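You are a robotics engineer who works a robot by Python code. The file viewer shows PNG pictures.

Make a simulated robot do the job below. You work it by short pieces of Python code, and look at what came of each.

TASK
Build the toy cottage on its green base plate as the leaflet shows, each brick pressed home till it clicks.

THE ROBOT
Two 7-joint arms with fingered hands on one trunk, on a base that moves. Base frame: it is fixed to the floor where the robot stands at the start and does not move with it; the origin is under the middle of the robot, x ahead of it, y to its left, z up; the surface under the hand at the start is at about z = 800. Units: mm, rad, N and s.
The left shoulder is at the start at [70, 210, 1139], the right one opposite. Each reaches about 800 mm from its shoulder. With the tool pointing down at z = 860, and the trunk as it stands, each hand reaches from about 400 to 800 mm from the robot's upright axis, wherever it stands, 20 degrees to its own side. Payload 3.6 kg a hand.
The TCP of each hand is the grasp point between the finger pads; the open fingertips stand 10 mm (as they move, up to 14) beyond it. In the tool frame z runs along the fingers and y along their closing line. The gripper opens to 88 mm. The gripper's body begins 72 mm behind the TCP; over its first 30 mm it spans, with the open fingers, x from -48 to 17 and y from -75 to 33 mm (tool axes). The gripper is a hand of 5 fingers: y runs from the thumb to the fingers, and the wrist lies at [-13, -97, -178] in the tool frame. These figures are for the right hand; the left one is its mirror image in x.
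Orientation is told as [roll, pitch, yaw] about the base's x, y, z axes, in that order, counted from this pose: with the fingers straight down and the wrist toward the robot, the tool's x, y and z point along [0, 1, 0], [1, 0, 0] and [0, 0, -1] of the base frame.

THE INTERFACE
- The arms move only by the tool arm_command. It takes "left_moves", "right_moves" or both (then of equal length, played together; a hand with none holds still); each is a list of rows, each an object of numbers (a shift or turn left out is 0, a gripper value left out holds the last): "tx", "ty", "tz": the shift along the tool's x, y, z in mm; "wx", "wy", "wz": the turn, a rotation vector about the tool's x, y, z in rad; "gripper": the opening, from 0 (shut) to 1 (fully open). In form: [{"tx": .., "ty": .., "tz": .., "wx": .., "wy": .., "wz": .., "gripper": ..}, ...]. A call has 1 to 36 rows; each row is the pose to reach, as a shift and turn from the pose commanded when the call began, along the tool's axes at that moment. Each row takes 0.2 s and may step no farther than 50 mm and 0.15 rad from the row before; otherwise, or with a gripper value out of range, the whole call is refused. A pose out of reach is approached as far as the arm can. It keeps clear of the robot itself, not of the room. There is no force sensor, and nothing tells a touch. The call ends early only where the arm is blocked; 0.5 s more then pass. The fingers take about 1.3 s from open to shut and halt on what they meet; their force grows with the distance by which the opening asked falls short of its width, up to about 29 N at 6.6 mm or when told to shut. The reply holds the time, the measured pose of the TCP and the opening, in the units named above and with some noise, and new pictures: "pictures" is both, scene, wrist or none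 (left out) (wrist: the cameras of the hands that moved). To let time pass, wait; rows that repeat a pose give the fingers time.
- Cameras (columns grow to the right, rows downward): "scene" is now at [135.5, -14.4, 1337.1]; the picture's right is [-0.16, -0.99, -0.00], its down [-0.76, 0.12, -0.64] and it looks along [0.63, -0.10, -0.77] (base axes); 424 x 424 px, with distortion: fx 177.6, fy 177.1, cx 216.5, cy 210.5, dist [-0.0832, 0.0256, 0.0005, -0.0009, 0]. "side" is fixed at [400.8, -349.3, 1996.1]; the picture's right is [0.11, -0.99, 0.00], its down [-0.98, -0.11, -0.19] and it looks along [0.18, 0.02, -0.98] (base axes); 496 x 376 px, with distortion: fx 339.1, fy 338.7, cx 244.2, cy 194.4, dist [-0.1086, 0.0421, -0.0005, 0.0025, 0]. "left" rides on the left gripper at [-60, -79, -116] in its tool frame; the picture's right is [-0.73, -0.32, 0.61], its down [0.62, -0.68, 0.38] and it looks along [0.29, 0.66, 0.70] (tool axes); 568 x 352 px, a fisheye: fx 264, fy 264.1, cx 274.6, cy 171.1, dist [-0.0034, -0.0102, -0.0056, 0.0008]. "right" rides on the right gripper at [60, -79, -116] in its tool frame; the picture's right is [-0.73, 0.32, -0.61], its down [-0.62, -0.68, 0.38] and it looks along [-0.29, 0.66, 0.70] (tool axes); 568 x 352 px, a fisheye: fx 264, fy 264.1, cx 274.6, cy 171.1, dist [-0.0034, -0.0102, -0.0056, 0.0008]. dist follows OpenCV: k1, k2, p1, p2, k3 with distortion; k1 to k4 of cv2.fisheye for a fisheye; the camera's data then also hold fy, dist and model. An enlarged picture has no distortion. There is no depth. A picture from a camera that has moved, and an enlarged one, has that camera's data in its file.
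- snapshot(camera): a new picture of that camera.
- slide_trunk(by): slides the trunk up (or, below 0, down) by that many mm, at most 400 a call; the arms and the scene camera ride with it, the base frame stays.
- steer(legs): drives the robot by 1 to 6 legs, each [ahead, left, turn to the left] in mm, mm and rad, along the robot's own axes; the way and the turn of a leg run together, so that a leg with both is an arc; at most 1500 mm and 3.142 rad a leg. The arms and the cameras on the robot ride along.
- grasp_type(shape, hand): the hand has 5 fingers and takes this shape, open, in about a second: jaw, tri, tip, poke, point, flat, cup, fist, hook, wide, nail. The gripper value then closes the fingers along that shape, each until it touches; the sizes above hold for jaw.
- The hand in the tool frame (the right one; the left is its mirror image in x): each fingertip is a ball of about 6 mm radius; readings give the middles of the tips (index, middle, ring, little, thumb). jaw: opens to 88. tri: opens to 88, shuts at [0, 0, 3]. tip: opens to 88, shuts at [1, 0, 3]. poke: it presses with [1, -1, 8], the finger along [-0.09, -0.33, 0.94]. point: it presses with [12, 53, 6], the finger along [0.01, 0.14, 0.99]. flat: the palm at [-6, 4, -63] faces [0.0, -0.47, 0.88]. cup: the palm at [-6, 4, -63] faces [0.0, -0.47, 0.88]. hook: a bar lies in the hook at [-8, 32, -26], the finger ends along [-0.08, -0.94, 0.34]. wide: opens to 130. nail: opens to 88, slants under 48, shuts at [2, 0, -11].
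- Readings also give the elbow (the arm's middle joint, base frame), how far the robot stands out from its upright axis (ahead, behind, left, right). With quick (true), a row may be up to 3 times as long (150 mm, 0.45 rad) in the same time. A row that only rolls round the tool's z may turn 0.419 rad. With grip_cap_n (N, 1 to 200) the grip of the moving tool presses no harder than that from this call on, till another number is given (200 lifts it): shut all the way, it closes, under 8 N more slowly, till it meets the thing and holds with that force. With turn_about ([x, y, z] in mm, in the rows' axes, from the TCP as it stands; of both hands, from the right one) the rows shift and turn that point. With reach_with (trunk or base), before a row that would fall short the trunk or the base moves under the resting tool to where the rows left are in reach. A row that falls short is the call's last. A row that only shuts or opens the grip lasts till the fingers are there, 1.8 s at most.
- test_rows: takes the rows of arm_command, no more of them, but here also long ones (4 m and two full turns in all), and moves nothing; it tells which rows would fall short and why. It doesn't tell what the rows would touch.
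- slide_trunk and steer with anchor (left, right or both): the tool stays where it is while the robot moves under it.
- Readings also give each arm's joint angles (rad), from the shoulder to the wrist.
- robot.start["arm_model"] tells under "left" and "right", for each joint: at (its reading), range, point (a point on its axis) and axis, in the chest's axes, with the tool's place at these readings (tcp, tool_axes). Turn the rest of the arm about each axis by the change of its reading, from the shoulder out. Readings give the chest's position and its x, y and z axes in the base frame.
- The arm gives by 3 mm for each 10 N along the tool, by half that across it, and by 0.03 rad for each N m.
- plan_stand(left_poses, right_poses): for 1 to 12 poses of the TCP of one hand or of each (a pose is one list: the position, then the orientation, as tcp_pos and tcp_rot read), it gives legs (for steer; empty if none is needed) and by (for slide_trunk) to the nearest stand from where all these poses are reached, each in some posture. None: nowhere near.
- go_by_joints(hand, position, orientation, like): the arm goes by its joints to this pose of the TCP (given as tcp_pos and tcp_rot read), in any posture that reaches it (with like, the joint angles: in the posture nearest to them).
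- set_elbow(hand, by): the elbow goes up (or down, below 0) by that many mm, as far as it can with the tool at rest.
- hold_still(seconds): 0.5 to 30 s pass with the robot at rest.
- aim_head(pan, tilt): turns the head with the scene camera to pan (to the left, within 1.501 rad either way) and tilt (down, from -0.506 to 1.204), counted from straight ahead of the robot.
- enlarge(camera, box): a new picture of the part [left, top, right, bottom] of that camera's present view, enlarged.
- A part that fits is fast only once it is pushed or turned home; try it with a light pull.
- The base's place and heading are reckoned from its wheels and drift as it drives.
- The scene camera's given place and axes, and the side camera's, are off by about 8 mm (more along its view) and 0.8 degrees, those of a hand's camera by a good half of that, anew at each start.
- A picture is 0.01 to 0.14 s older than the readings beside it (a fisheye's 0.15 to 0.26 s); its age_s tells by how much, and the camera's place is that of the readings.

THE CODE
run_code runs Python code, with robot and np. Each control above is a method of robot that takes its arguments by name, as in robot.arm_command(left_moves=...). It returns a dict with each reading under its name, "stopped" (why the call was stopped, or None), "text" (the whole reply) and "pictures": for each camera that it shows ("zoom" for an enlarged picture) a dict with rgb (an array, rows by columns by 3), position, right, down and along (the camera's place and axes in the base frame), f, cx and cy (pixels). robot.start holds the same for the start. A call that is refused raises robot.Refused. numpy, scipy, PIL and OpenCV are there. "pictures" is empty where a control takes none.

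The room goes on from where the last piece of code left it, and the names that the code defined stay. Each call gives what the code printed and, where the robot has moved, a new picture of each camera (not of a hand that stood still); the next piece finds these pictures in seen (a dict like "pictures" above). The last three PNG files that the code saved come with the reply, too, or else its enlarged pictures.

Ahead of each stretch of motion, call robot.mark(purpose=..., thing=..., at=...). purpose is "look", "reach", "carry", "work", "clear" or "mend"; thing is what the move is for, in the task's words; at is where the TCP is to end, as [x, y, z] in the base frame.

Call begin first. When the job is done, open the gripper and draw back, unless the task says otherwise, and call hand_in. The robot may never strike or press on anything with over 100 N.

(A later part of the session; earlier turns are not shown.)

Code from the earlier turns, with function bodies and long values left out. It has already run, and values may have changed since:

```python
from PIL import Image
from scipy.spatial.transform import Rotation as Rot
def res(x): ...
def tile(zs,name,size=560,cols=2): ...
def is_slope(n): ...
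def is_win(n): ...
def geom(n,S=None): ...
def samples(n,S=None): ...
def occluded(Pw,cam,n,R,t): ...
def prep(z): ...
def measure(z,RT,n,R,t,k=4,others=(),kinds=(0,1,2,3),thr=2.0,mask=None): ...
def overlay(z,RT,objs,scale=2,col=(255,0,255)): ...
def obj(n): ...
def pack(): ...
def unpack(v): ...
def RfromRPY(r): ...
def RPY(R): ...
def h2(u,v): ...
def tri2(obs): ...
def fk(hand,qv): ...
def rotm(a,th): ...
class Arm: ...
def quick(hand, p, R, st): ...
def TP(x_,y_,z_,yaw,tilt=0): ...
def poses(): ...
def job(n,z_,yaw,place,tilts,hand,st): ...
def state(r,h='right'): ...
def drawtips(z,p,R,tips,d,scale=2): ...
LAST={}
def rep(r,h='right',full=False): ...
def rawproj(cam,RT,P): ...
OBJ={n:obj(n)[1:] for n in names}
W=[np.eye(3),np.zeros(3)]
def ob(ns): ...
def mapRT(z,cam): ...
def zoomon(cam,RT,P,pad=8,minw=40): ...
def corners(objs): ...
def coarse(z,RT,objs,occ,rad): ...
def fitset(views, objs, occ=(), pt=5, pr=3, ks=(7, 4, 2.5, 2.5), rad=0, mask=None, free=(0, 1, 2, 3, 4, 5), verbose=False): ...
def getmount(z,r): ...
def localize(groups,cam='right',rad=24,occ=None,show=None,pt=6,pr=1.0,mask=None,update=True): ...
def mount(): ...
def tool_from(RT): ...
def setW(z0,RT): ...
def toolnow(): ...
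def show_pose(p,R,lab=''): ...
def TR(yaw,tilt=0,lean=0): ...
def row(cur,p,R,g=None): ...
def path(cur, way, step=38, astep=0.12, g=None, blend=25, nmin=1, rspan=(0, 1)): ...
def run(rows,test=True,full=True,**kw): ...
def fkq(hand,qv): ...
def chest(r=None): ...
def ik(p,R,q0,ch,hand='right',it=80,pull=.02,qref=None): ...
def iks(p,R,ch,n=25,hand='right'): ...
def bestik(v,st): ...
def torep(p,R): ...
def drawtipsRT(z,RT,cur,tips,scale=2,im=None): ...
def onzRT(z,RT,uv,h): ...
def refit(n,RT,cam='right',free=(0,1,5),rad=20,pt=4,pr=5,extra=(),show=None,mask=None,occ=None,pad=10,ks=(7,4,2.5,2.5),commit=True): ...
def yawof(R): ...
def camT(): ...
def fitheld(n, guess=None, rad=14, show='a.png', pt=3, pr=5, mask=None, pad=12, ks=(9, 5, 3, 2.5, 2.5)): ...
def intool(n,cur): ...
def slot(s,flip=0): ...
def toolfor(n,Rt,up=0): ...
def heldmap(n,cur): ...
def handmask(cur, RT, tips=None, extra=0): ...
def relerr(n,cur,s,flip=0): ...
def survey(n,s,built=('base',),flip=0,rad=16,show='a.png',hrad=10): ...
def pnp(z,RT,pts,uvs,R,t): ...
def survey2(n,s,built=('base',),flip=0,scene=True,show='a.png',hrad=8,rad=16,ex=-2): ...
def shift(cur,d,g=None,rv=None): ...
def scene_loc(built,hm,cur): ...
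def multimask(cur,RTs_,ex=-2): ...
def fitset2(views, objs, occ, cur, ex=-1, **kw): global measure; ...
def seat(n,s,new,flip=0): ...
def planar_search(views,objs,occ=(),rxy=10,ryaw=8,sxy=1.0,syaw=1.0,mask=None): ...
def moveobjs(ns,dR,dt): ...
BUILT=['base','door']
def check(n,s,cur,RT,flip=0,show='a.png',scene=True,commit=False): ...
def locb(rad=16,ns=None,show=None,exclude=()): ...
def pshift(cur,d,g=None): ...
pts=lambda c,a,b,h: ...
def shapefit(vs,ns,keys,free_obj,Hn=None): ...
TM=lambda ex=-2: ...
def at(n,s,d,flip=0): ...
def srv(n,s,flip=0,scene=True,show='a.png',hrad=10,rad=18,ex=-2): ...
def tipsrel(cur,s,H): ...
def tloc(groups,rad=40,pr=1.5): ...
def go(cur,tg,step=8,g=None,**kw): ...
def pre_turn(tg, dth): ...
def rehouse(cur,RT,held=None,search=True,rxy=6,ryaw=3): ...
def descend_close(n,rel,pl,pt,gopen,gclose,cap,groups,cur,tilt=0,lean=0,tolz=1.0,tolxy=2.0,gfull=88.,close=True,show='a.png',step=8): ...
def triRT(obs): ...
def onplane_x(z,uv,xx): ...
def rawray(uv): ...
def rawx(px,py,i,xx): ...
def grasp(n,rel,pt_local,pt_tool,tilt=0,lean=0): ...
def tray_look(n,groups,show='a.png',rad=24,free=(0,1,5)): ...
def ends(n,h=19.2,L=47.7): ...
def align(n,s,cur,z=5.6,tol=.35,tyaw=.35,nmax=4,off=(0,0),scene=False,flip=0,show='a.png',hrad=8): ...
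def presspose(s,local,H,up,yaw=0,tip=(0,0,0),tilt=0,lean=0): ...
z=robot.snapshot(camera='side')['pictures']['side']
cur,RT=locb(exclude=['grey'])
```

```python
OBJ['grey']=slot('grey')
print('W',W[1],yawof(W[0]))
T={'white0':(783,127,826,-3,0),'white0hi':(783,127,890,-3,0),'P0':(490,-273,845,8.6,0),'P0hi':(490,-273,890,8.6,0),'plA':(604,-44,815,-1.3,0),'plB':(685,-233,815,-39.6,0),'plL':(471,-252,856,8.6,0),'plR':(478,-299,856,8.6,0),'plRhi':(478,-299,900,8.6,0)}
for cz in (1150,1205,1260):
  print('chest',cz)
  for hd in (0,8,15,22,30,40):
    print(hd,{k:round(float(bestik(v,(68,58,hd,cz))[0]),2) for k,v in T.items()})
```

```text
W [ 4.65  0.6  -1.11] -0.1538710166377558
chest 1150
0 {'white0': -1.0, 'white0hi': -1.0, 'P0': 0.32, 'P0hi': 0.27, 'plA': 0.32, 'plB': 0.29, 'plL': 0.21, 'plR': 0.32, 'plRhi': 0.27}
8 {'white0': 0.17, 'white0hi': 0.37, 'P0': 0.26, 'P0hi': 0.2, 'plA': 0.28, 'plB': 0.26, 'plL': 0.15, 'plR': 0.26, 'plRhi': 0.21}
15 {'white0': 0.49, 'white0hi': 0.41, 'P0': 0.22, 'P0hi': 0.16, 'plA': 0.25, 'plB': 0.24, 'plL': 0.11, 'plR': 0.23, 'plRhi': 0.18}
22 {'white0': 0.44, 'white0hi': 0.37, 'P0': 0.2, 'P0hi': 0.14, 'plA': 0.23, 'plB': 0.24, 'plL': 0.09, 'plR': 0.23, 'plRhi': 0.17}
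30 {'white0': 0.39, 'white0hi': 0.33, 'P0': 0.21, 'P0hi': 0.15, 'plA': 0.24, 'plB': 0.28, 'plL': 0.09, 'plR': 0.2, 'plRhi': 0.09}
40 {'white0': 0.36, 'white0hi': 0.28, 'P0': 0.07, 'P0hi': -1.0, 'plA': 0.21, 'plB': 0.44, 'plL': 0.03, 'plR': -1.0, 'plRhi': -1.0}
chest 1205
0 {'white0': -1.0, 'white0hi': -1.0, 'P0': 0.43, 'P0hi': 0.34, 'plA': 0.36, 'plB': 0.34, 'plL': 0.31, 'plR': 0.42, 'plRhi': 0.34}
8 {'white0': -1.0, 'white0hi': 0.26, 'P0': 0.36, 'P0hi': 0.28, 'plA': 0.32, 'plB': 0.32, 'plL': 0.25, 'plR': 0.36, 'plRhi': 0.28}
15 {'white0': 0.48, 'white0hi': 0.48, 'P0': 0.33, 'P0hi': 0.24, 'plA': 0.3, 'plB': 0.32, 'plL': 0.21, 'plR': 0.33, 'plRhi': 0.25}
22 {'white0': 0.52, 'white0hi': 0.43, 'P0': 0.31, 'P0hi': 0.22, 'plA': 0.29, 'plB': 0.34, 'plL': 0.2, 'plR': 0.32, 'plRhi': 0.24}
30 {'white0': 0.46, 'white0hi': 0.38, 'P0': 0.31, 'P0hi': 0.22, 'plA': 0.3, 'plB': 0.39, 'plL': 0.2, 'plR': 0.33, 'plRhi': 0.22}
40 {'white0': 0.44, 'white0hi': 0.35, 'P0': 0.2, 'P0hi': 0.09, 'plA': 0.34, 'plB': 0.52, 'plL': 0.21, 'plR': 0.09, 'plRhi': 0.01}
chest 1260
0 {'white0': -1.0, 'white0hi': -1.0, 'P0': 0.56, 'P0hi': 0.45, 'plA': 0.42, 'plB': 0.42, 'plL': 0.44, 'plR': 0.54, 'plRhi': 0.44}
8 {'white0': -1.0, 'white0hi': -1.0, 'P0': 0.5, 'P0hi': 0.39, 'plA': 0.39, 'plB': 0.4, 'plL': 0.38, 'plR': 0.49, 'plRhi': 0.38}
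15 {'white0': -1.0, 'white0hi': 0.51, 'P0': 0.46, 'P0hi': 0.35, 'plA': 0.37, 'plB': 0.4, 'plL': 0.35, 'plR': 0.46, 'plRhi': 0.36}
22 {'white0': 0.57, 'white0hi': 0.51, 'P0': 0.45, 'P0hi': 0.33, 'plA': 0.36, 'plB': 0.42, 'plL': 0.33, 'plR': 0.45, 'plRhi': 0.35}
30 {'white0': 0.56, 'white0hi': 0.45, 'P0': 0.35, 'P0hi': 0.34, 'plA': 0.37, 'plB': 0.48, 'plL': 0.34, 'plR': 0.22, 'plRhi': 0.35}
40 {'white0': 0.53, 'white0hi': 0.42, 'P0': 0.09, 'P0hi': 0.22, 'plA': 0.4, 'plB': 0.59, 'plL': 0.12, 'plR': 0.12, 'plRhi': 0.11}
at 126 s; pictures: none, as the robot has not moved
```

```python
cmd=(cur[0]+cur[1]@[0,0,14.8],cur[1])
pl=[0,0,19.2]; pt=np.array([0.3,0.3,3.3])
tg=grasp('white',0,pl,pt); hov=(tg[0]+[0,0,45],tg[1])
rows=[row(cmd,cur[0]+cur[1]@[0,0,7],cur[1]),row(cmd,cur[0],cur[1]),row(cmd,cur[0]+[0,0,10],cur[1])]
c2=(cur[0]+[0,0,10],cur[1])
def path2(cmd,c2,*a,**k):
    # rows of a path that begins at c2, told from the commanded pose cmd
    out=[]
    for d in path(c2,*a,**k):
        p=c2[0]+c2[1]@[d['tx'],d['ty'],d['tz']]; R=c2[1]@Rot.from_rotvec([d['wx'],d['wy'],d['wz']]).as_matrix()
        out.append(row(cmd,p,R,d.get('gripper')))
    return out
rows+=path2(cmd,c2,[cur[0]+[0,0,65],hov[0]+[-40,-55,25],hov],step=42,astep=.135,rspan=(.08,.97),blend=35)
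rows+=rows[-1:]
print(len(rows),hov[0]); print(robot.test_rows(right_moves=rows)['text'][:600])
```

```text
23 [782.89 127.15 870.18]
every row is in reach
right fingertips at the last pose, as now bent (base frame): [[819.0, 138.0, 856.0], [817.0, 123.0, 855.0], [819.0, 110.0, 859.0], [818.0, 98.0, 872.0], [738.0, 136.0, 857.0]]
at 126 s; pictures: scene, side
```

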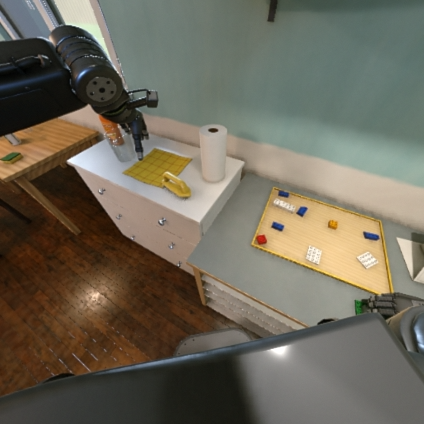

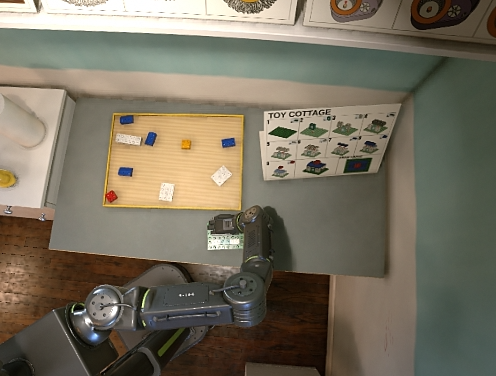

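```python
import re,json
def tipsat(d):
    t=robot.test_rows(right_moves=[d])['text']; m=re.search(r'base frame\): (\[\[.*?\]\])',t); return np.array(json.loads(m.group(1))),t
for d in [dict(tx=0),dict(tz=-100),dict(tx=-150,tz=-100),dict(ty=150,tz=-100)]:
    a,t=tipsat(d); print(d,a.mean(0),t[:40])
print(LAST['r']['right_tcp_pos'], (np.array(LAST['r']['right_tcp_pos'])+np.array(LAST['r']['right_fingertips'])@cur[1].T).mean(0))
```

```text
{'tx': 0} [ 497.8 -241.8  822.4] every row is in reach
right fingertips a
{'tz': -100} [ 498.8 -247.4  922.4] every row is in reach
right fingertips a
{'tx': -150, 'tz': -100} [ 646.8 -222.8  922.4] every row is in reach
right fingertips a
{'ty': 150, 'tz': -100} [474.4 -99.8 931.4] every row is in reach
right fingertips a
[488.9, -265.7, 836.6] [ 497.59 -240.25  838.9 ]
at 126 s; pictures: scene, side
```

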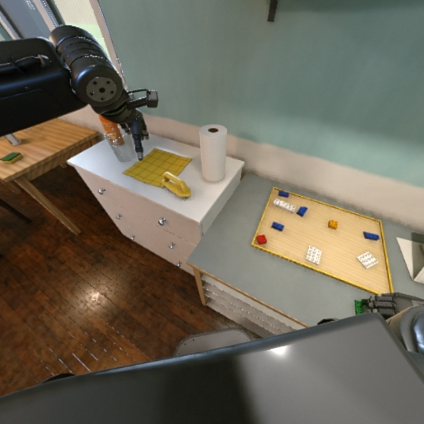

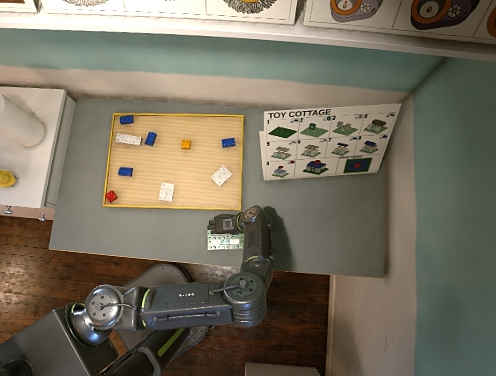

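```python
def cmdpose():
    T=np.array(LAST['r']['right_fingertips']); A=[];B=[]
    for d in [(0,0,0),(0,0,-120),(-140,0,-60),(140,0,-60),(0,120,-60),(0,-60,-100)]:
        a,t=tipsat(dict(tx=d[0],ty=d[1],tz=d[2]))
        if t.startswith('every row'): A.append(T+d); B.append(a)
    A=np.vstack(A); B=np.vstack(B); R,_=Rot.align_vectors(B-B.mean(0),A-A.mean(0)); R=R.as_matrix(); p=B.mean(0)-R@A.mean(0)
    return W[0]@p+W[1],W[0]@R
def flat(c):
    return c
cmd=cmdpose(); show_pose(*cmd,'cmd'); show_pose(*cur,'cur'); print(np.degrees(Rot.from_matrix(W[0]).as_rotvec()))
rows=[row(cmd,cmd[0]+cmd[1]@[0,0,-8],cmd[1]),row(cmd,cmd[0]+cmd[1]@[0,0,-16],cmd[1]),row(cmd,cur[0]+[0,0,10],cmd[1])]
c2=(cur[0]+[0,0,10],cmd[1])
rows+=path2(cmd,c2,[cur[0]+[0,0,65],hov[0]+[-40,-55,25],hov],step=42,astep=.135,rspan=(.08,.97),blend=35)
rows+=rows[-1:]
print(len(rows),hov[0]); print(robot.test_rows(right_moves=rows)['text'][:600])
```

```text
cmd [ 490.98 -272.33  819.34] [-0.15 -3.67 99.33]
cur [ 489.7  -272.32  837.7 ] [-0.87 -3.67 98.88]
[ 0.3  -0.16 -0.15]
23 [782.89 127.15 870.18]
every row is in reach
right fingertips at the last pose, as now bent (base frame): [[821.0, 136.0, 865.0], [819.0, 121.0, 864.0], [820.0, 108.0, 868.0], [820.0, 96.0, 880.0], [740.0, 135.0, 865.0]]
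at 126 s; pictures: scene, side
```

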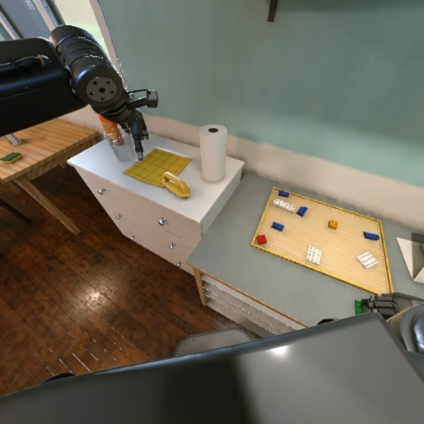

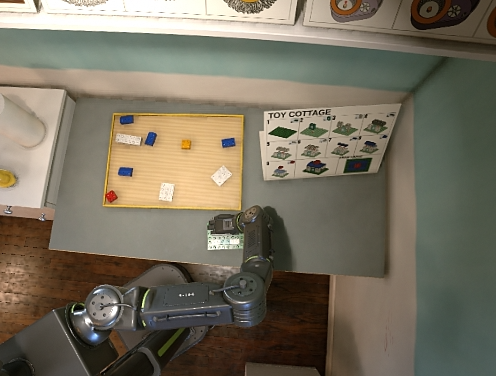

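```python
robot.mark(purpose='reach',thing='white 2x6 brick',at=[778,126,826])
r=run(rows,test=False)
r=rep(robot.grasp_type(shape='tri',hand='right'),full=True)
cur,RT=tray_look('white',[['white'],['s3'],['s1'],['s2']],rad=30,show='a.png')
z=robot.snapshot(camera='right')['pictures']['right']; Image.fromarray(z['rgb']).resize((1136,704),Image.LANCZOS).save('b.png')
```

```text
t 131.5 stop None pos [781.0, 134.9, 867.8] rot [-0.4   0.46 -3.21] open 69.7
 tips [[5.7, 40.3, 2.9], [-9.4, 40.1, 2.6], [-23.1, 39.8, -0.3], [-35.2, 39.5, -12.5], [0.4, -41.2, 2.5]] 
 q [1.072, 0.96, -1.33, 1.429, 0.665, -1.196, 1.408] elbow [541.8, -121.4, 1116.4] base [67.7, 58.5, 0.701] chest [69.3, 61.7, 1205.9]
t 132.4 stop None pos [781.4, 134.7, 867.9] rot [-0.46  0.34 -3.15] open 86.9
 tips [[7.5, 47.2, 3.2], [-7.8, 49.6, 2.8], [-22.4, -5.1, -42.6], [-31.1, -8.2, -45.9], [-0.1, -50.4, 1.1]] 
 q [1.072, 0.958, -1.33, 1.428, 0.663, -1.194, 1.407] elbow [541.8, -121.4, 1116.4] base [67.7, 58.5, 0.701] chest [69.1, 61.4, 1205.9]
loc {'n': 690, 'inl': 0.8, 'v': array([ 1.44, -1.84,  2.13,  0.49, -0.17,  0.32]), 'sd': array([0.06, 0.04, 0.1 , 0.06, 0.04, 0.03])}
tool [782.15 128.85 868.3 ] [-0.47  0.49 -3.68]
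white [783.21 127.36 802.68] [ 0.    0.   -3.22] {'n': 398, 'inl': 0.87, 'v': array([ 0.01, -0.07,  0.  ,  0.  ,  0.  , -0.07]), 'sd': array([0.03, 0.03, 0.  , 0.  , 0.  , 0.06])}
at 132 s; pictures: scene, right, left, side, a.png, b.png
```

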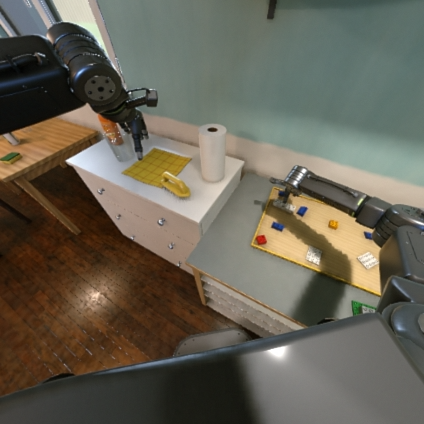

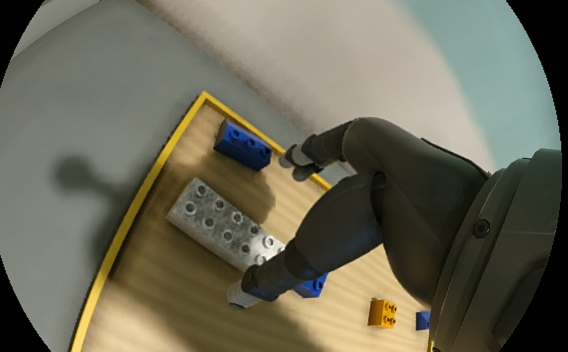

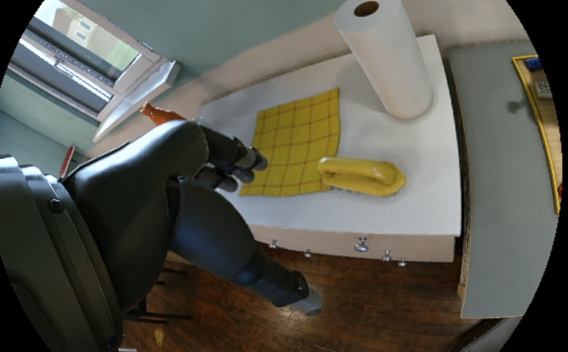

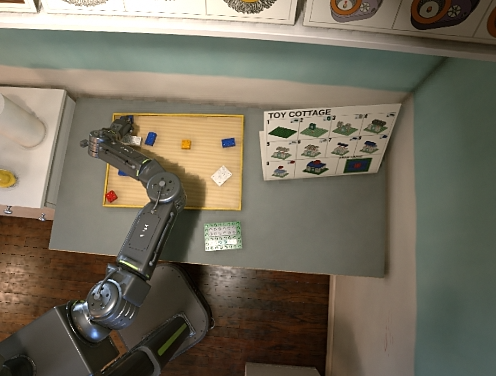

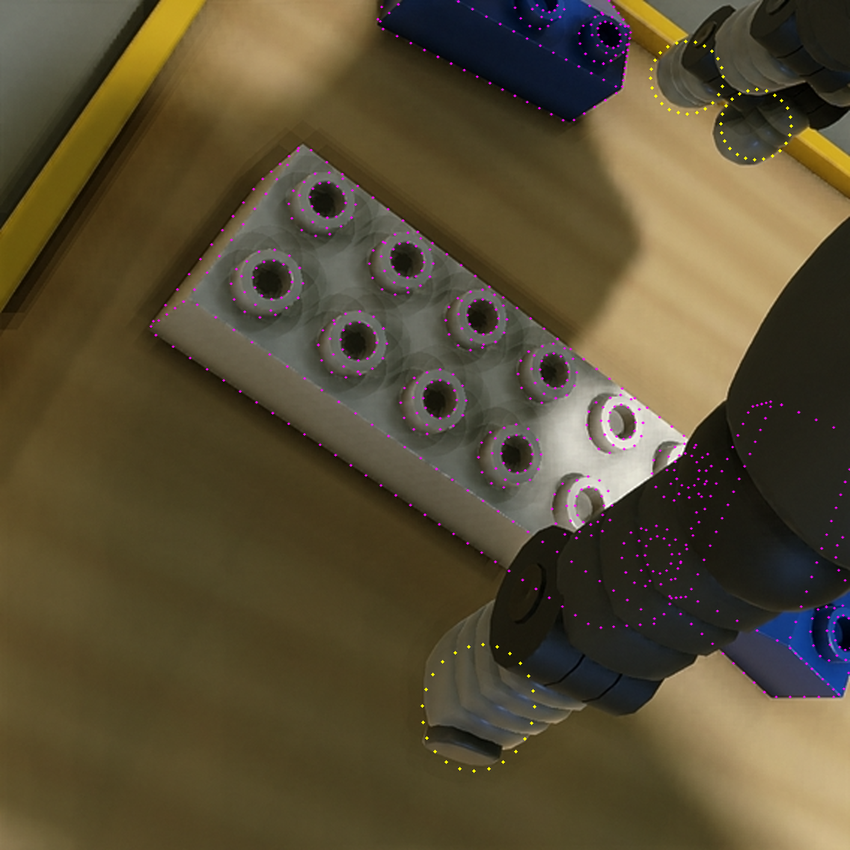

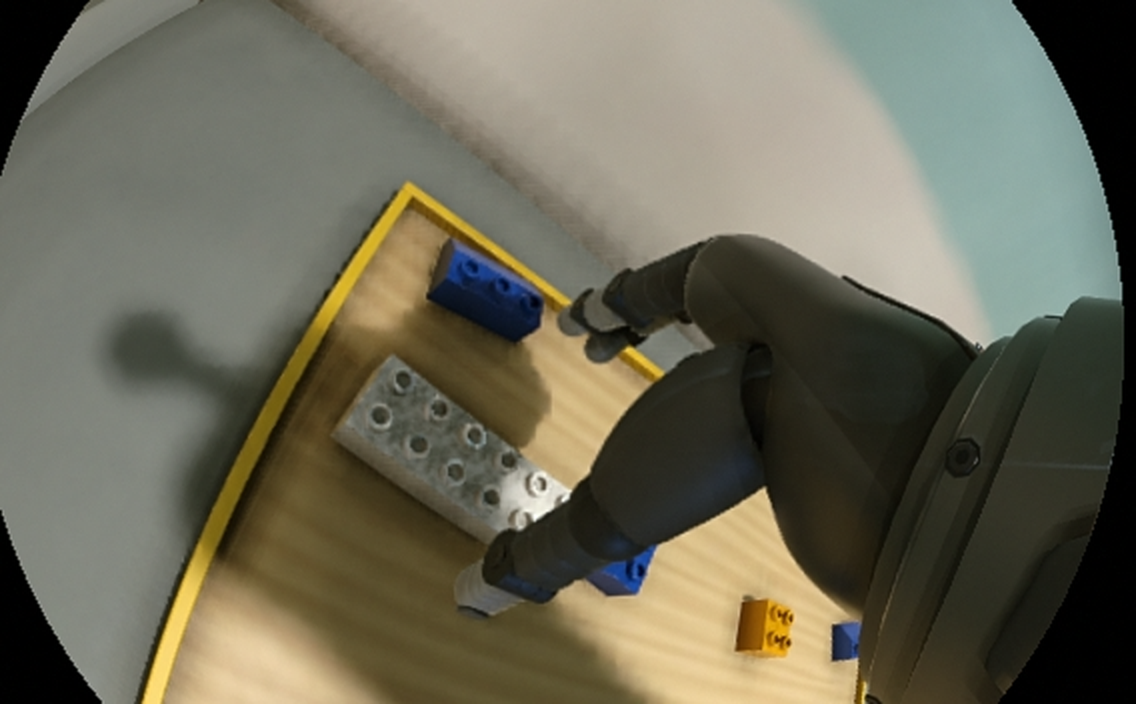

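```python
cur=descend_close('white',0,pl,pt,46,20,10,[['white'],['s2']],cur,step=12,tolz=.9)
ends('white')
```

```text
t 134.2 stop None pos [782.5, 132.3, 824.7] rot [-0.11  0.06 -2.58] open 45.9
loc {'n': 557, 'inl': 0.87, 'v': array([ 0.57,  0.24,  0.24, -0.25, -0.13,  0.02]), 'sd': array([0.08, 0.03, 0.08, 0.06, 0.04, 0.03])}
tool [782.98 126.32 825.75] [-0.02  0.22 -3.14]
white [783.21 127.36 802.68] [ 0.    0.   -3.18] {'n': 314, 'inl': 0.86, 'v': array([-0.01, -0.  ,  0.  ,  0.  ,  0.  ,  0.04]), 'sd': array([0.04, 0.03, 0.  , 0.  , 0.  , 0.08])}
miss in tool [ 0.76 -0.12  0.57]
t 135.7 stop None pos [782.6, 132.3, 824.7] rot [-0.11  0.06 -2.58] open 28.6
 tips [[7.0, 20.2, 3.4], [-8.0, 19.7, 3.2], [-20.9, -6.1, -51.0], [-30.0, -6.7, -57.0], [-0.5, -20.2, 2.6]] 
 q [1.035, 0.923, -1.389, 1.347, 0.627, -1.087, 1.454] elbow [539.5, -117.9, 1104.0] base [67.7, 58.5, 0.701] chest [69.3, 60.3, 1202.3]
held white t [ 1.22  1.41 22.36] zaxis [-0.008, 0.004, -1.0] {'n': 315, 'inl': 0.91, 'v': array([ 0.09,  1.23, -0.7 ,  0.46,  0.42,  1.77]), 'sd': array([0.05, 0.11, 0.13, 0.18, 0.14, 0.11])}
point in tool [1.08 1.49 3.16]
ends in tool [48.75  2.99  2.8 ] [-46.6   -0.02   3.52]
at 136 s; pictures: scene, right, side, b.png, a.png
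```

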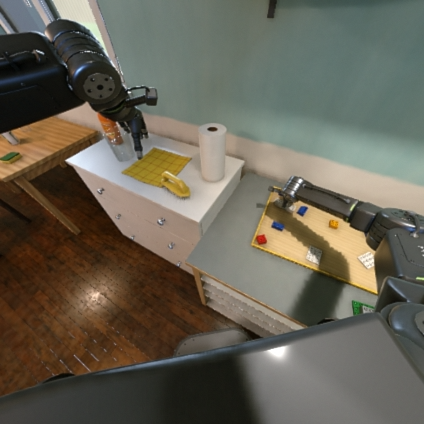

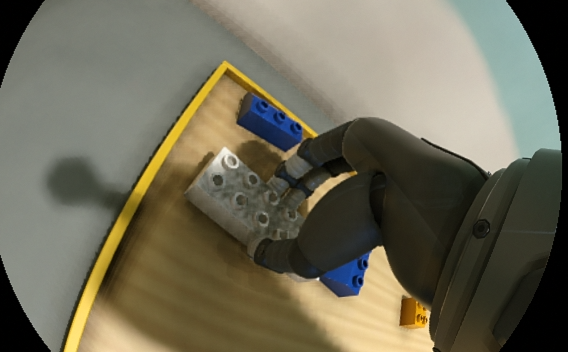

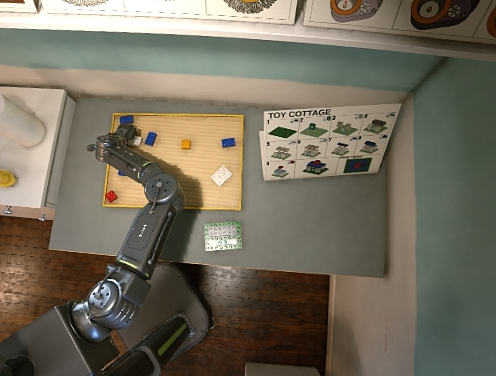

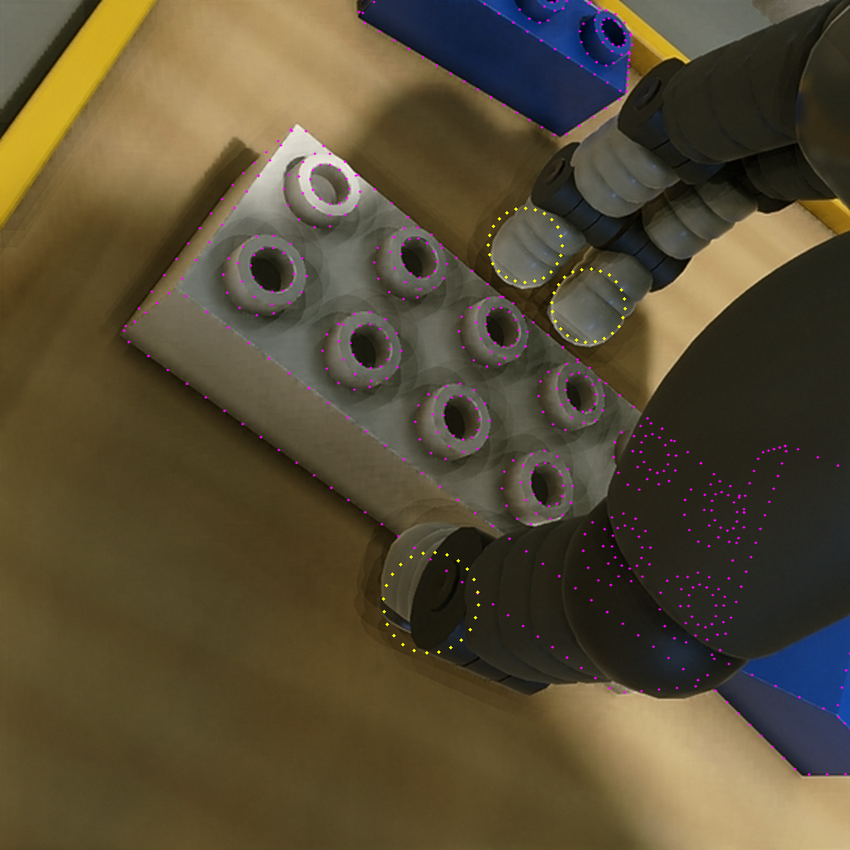

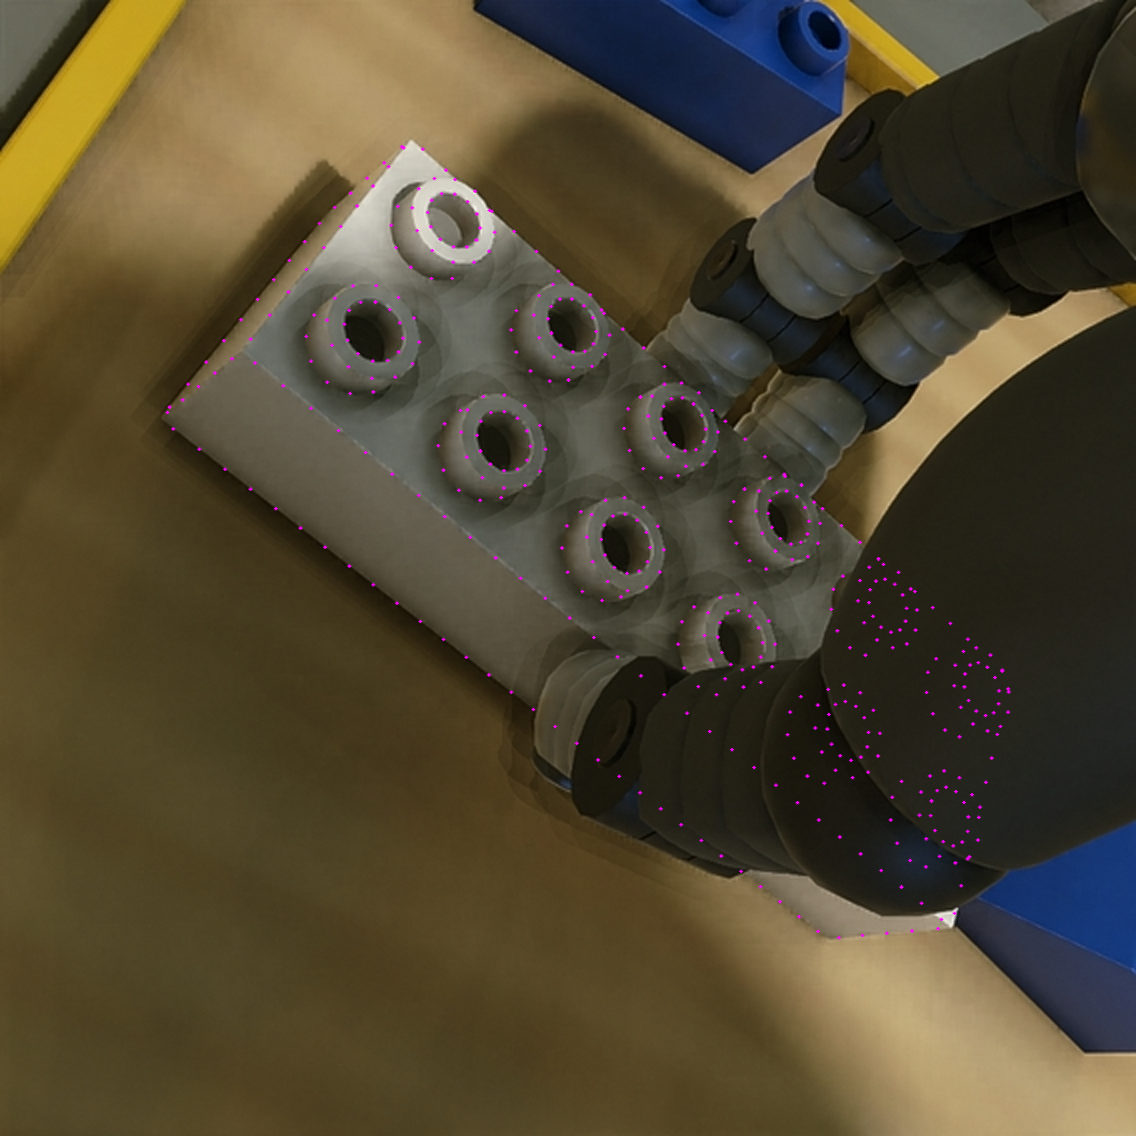

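```python
del OBJ['white']
tg=at('white','white',(0,0,0)); robot.mark(purpose='carry',thing='white 2x6 brick',at=[round(float(v),1) for v in torep(tg[0])] if False else [round(float(v),1) for v in W[0].T@(tg[0]-W[1])])
r=run([shift(cur,[0,0,z]) for z in (4,12,24,38,38)],test=False,full=False)
fitheld('white',rad=16,mask=TM(),show=None); ends('white')
cur=toolnow(); dth=np.radians(-18)
hv=pre_turn(at('white','white',(0,0,36)),dth); show_pose(*hv,'pre-turn')
rows=path(cur,[(cur[0]+hv[0])/2+[0,0,10],hv],step=38,astep=.1,blend=80); print(len(rows),robot.test_rows(right_moves=rows)['text'][:300])
```

```text
t 137.0 stop None pos [780.1, 131.3, 862.5] rot [-0.11  0.06 -2.58] open 27.3
held white t [ 1.17  1.36 22.52] zaxis [-0.025, 0.003, -1.0] {'n': 316, 'inl': 0.87, 'v': array([-0.22, -0.06,  0.16, -0.1 ,  0.99, -1.04]), 'sd': array([0.05, 0.1 , 0.13, 0.17, 0.14, 0.11])}
ends in tool [48.37  2.05  2.14] [-46.99   0.78   4.51]
pre-turn [ 572.08 -126.59  880.74] [-1.42 -0.15 27.41]
11 every row is in reach
right fingertips at the last pose, as now bent (base frame): [[588.0, -109.0, 874.0], [595.0, -122.0, 875.0], [578.0, -144.0, 933.0], [582.0, -153.0, 937.0], [556.0, -134.0, 875.0]]
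at 137 s; pictures: scene, right, side, 621_zoom.png
```

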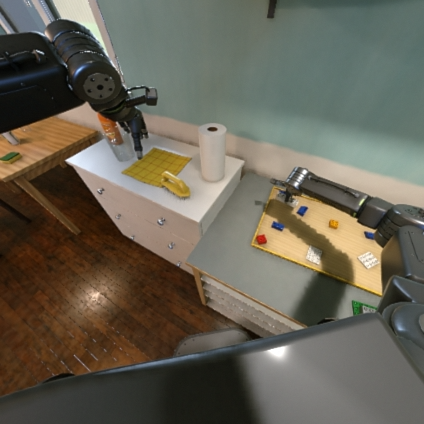

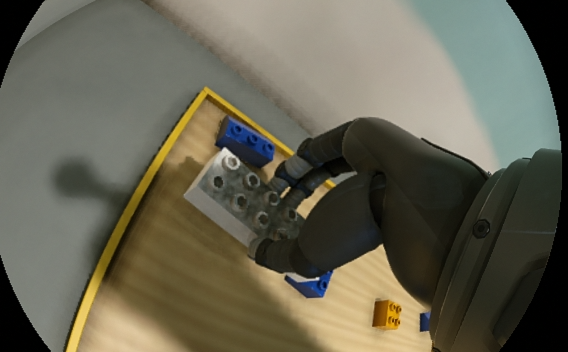

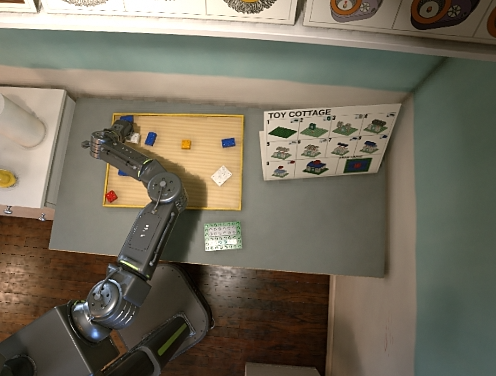

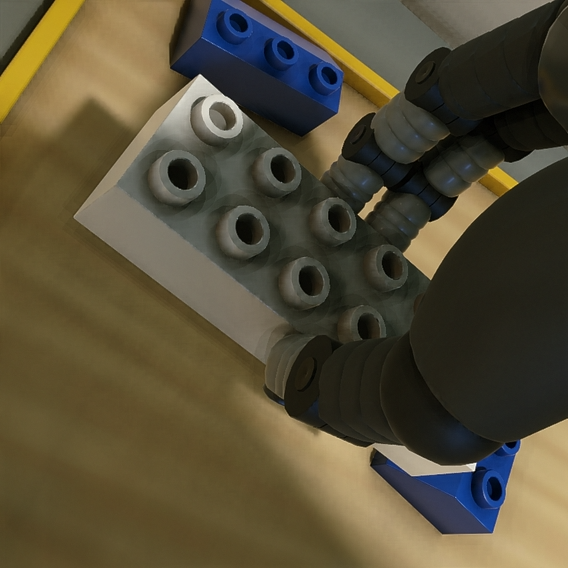

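```python
r=run(rows,test=False,full=False)
fitheld('white',rad=16,mask=TM(),show=None); ends('white')
if r['right_opening']>24:
    r=rep(robot.steer(legs=[[0,0,dth]]),full=True)
    cur,RT=tloc([['plA'],['plB'],['orange'],['s4']]) if False else (None,None)
    z=robot.snapshot(camera='right')['pictures']['right']; RT=mapRT(z,'right'); cur=tool_from(RT); show_pose(*cur,'tool')
    zz=zoomon('right',RT,corners(ob(BUILT)),pad=20)
    Image.fromarray(overlay(zz,RT,ob(BUILT)+[heldmap('white',cur)])).save('a.png')
```

```text
t 139.8 stop None pos [572.8, -122.1, 877.2] rot [-1.55 -0.8  28.02] open 27.4
held white t [ 0.99  1.44 22.55] zaxis [-0.026, 0.001, -1.0] {'n': 314, 'inl': 0.96, 'v': array([-0.2 ,  0.06,  0.03, -0.1 ,  0.09, -0.16]), 'sd': array([0.06, 0.1 , 0.12, 0.17, 0.14, 0.11])}
ends in tool [48.16  1.96  2.1 ] [-47.2    0.96   4.62]
t 141.0 stop None pos [492.3, -273.3, 875.7] rot [-1.43 -0.63  9.8 ] open 27.4
 tips [[7.0, 20.2, 3.4], [-7.8, 19.2, 2.3], [-21.1, -4.1, -55.2], [-30.3, -5.0, -58.4], [-0.5, -20.2, 2.6]] 
 q [0.859, 2.04, -1.74, 2.29, 0.122, -0.41, 1.525] elbow [234.0, -410.9, 1275.4] base [69.6, 59.9, 0.384] chest [69.4, 56.6, 1202.8]
tool [ 489.66 -275.6   877.27] [-1.3  -0.49  9.18]
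at 141 s; pictures: scene, right, left, side, a.png
```

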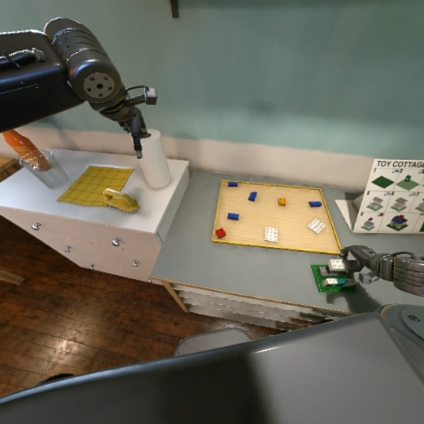

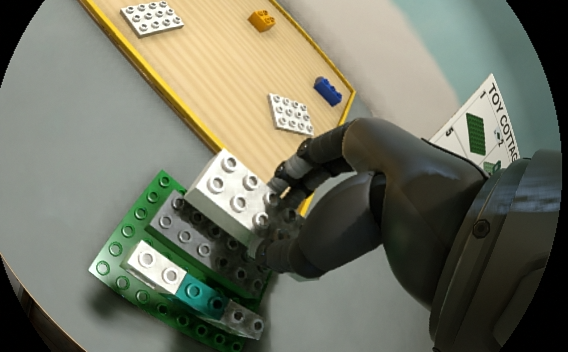

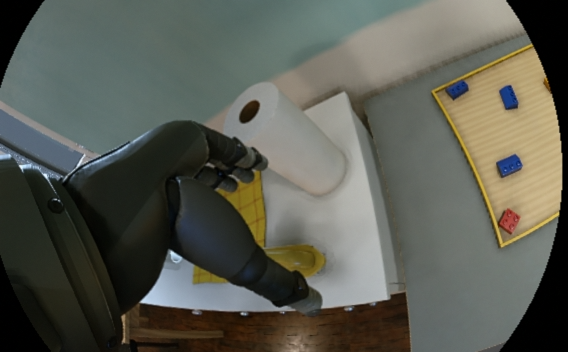

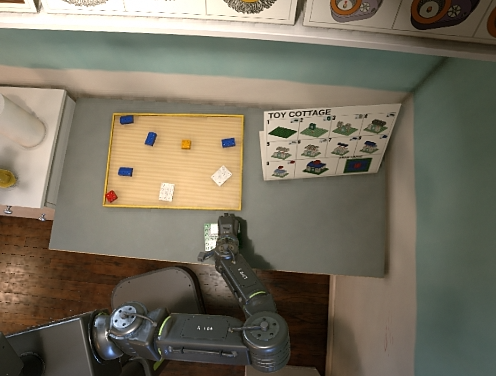

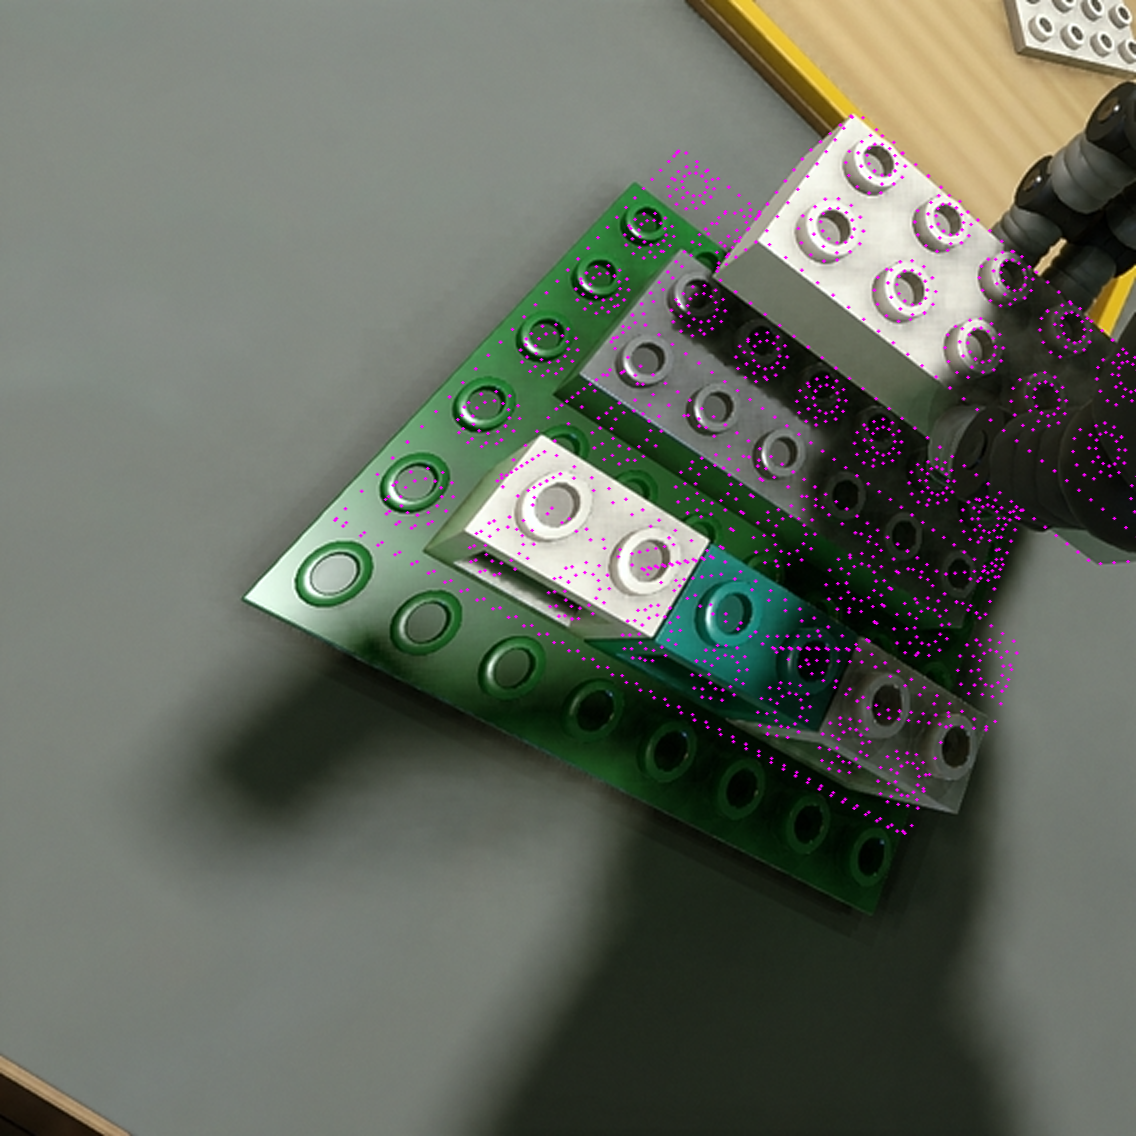

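```python
z=robot.snapshot(camera='right')['pictures']['right']; RT=mapRT(z,'right')
zz=zoomon('right',RT,corners(ob(['plA','plB','orange','s4'])),pad=20)
Image.fromarray(overlay(zz,RT,ob(['plA','plB','orange','s4']))).save('a.png')
z=robot.snapshot(camera='side')['pictures']['side']; RTs=mapRT(z,'side')
zs=zoomon('side',RTs,corners(ob(BUILT+['plB','plA'])),pad=8); Image.fromarray(overlay(zs,RTs,ob(list(OBJ)))).save('b.png')
```

```text
at 141 s; pictures: a.png, b.png
```

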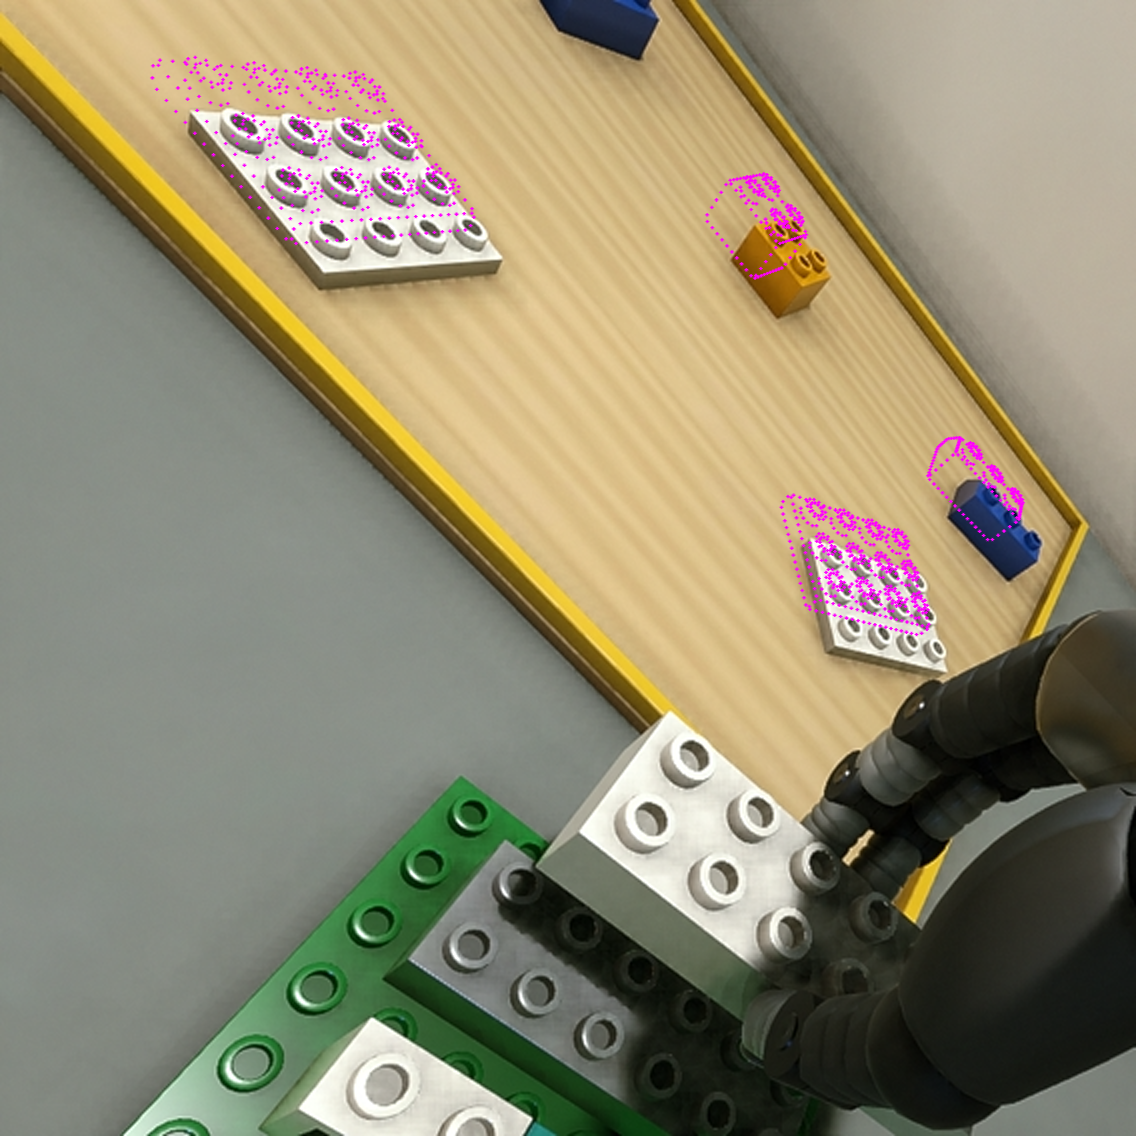

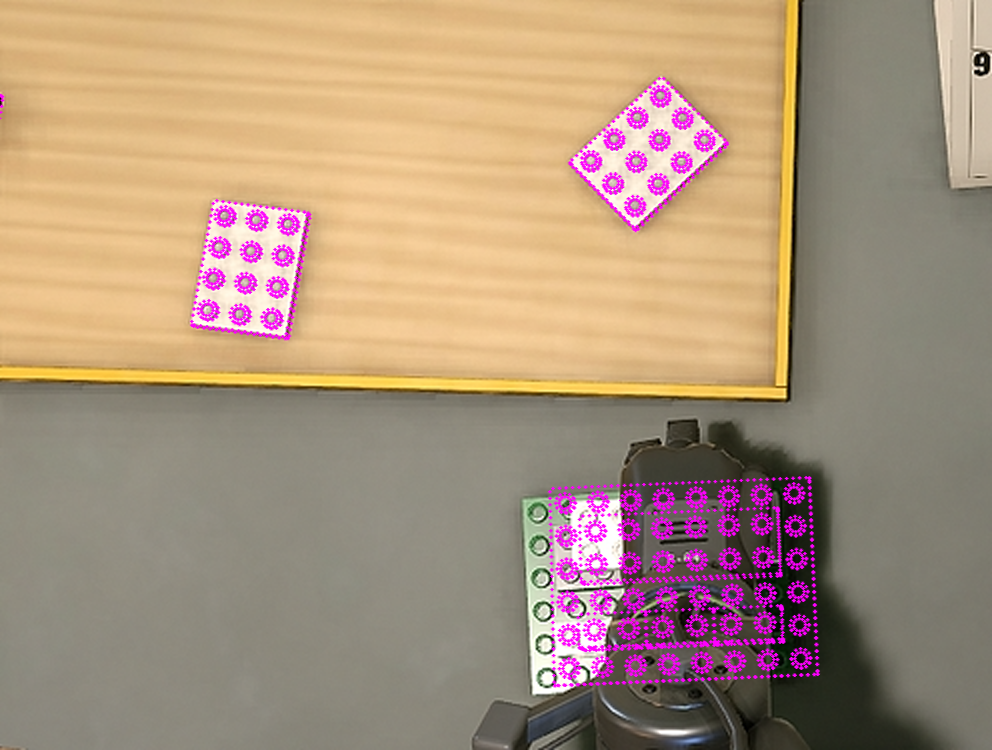

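```python
z0=robot.snapshot(camera='right')['pictures']['right']; RT=mapRT(z0,'right')
G=['plA','plB','orange','s4']
zz=zoomon('right',RT,corners(ob(G)),pad=20)
dR,dt,v=planar_search([(zz,RT)],ob(G),[],rxy=26,ryaw=3); print(dt,yawof(dR),v)
RT2=(dR.T@RT[0],dR.T@(RT[1]-dt)); Image.fromarray(overlay(zz,RT2,ob(G))).save('a.png'); show_pose(*tool_from(RT2),'tool')
```

```text
[-1.24  6.11  0.  ] -2.0 (np.float64(-7.0), np.float64(-19.0), np.float64(-2.0))
tool [ 500.43 -264.41  877.27] [-1.3  -0.49 11.18]
at 141 s; pictures: a.png
```

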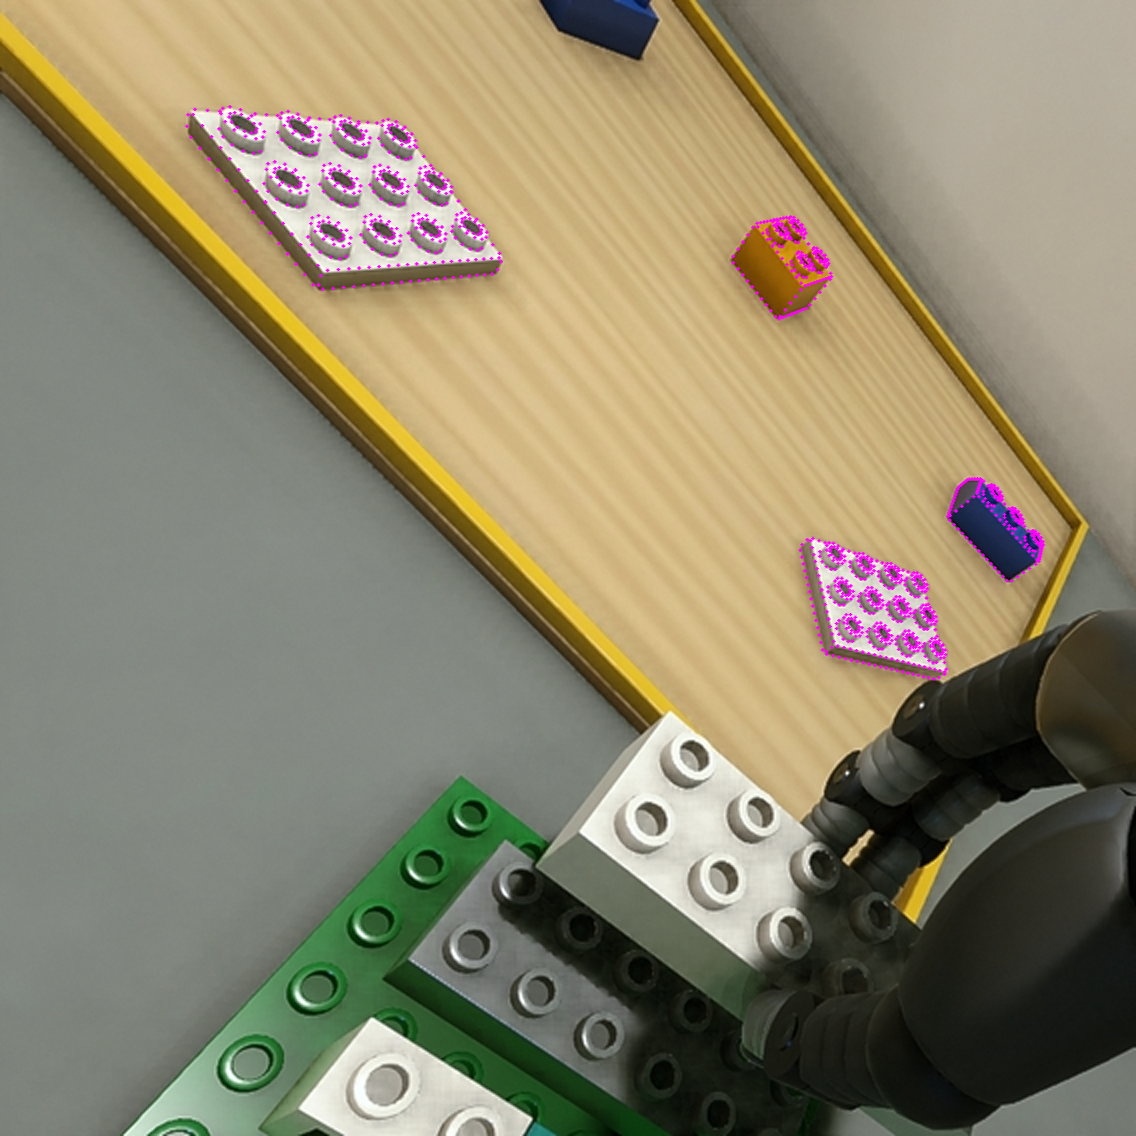

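```python
setW(z0,RT2)
cur,RT=tloc([['plA'],['plB','s4'],['orange']],rad=16)
moveobjs(BUILT,np.eye(3),np.array([-3,13.,0]))
rehouse(cur,RT,'white',rxy=6,ryaw=3)
cur,RT=srv('white','white',scene=False,show='a.png')
z=zoomon('right',RT,corners(ob(BUILT)),pad=8); Image.fromarray(overlay(z,RT,ob(BUILT)+[heldmap('white',cur)])).save('b.png')
for n,s in [('grey','grey'),('door','door'),('win1','winR'),('win2','winL')]: check(n,s,cur,RT,scene=False,show=None)
```

```text
loc {'n': 1266, 'inl': 0.94, 'v': array([ 0.08, -0.36, -0.37, -0.01,  0.21,  0.19]), 'sd': array([0.04, 0.02, 0.02, 0.01, 0.01, 0.01])}
tool [ 499.73 -263.34  876.8 ] [-1.34 -0.7  10.99]
house [ 470.47 -263.89  796.99] 10.6 1495 0.88
loc 2439 0.88 [-0.02 -0.04  0.01  0.    0.07 -0.01]
tool [ 499.68 -263.29  876.84] [-1.35 -0.77 11.  ]
held [ 0.76  1.37 22.52] [-0.012, -0.007, -1.0] 315 0.96 [0.11 0.05 0.12 0.14 0.16 0.1 ]
ERR vs slot white xyz [14.49 -4.53 32.14] rot [-0.67 -1.18 -0.09]
  {'n': 400, 'inl': 0.89, 'v': array([ 0.07, -0.06, -0.  , -0.04, -0.25,  0.05]), 'sd': array([0.1 , 0.07, 0.18, 0.19, 0.24, 0.09])}
SEAT grey xyz [ 0.1  -0.09 -0.  ] rot [-0.09 -0.24  0.05]
  {'n': 145, 'inl': 0.9, 'v': array([-0.1 ,  0.17,  0.38,  0.27, -0.16,  0.47]), 'sd': array([0.11, 0.22, 0.4 , 0.31, 0.12, 0.12])}
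SEAT door xyz [0.   0.26 0.38] rot [ 0.24 -0.21  0.47]
  {'n': 144, 'inl': 0.83, 'v': array([-0.1 ,  0.29,  0.48,  0.09, -0.09, -0.16]), 'sd': array([0.14, 0.34, 0.45, 0.32, 0.1 , 0.13])}
SEAT win1 xyz [-0.01  0.32  0.48] rot [ 0.07 -0.11 -0.16]
  {'n': 144, 'inl': 0.89, 'v': array([ 0.11, -0.14, -0.19, -0.17,  0.  ,  0.24]), 'sd': array([0.06, 0.05, 0.26, 0.15, 0.13, 0.12])}
SEAT win2 xyz [ 0.07 -0.21 -0.19] rot [-0.16  0.03  0.24]
at 141 s; pictures: a.png, b.png
```

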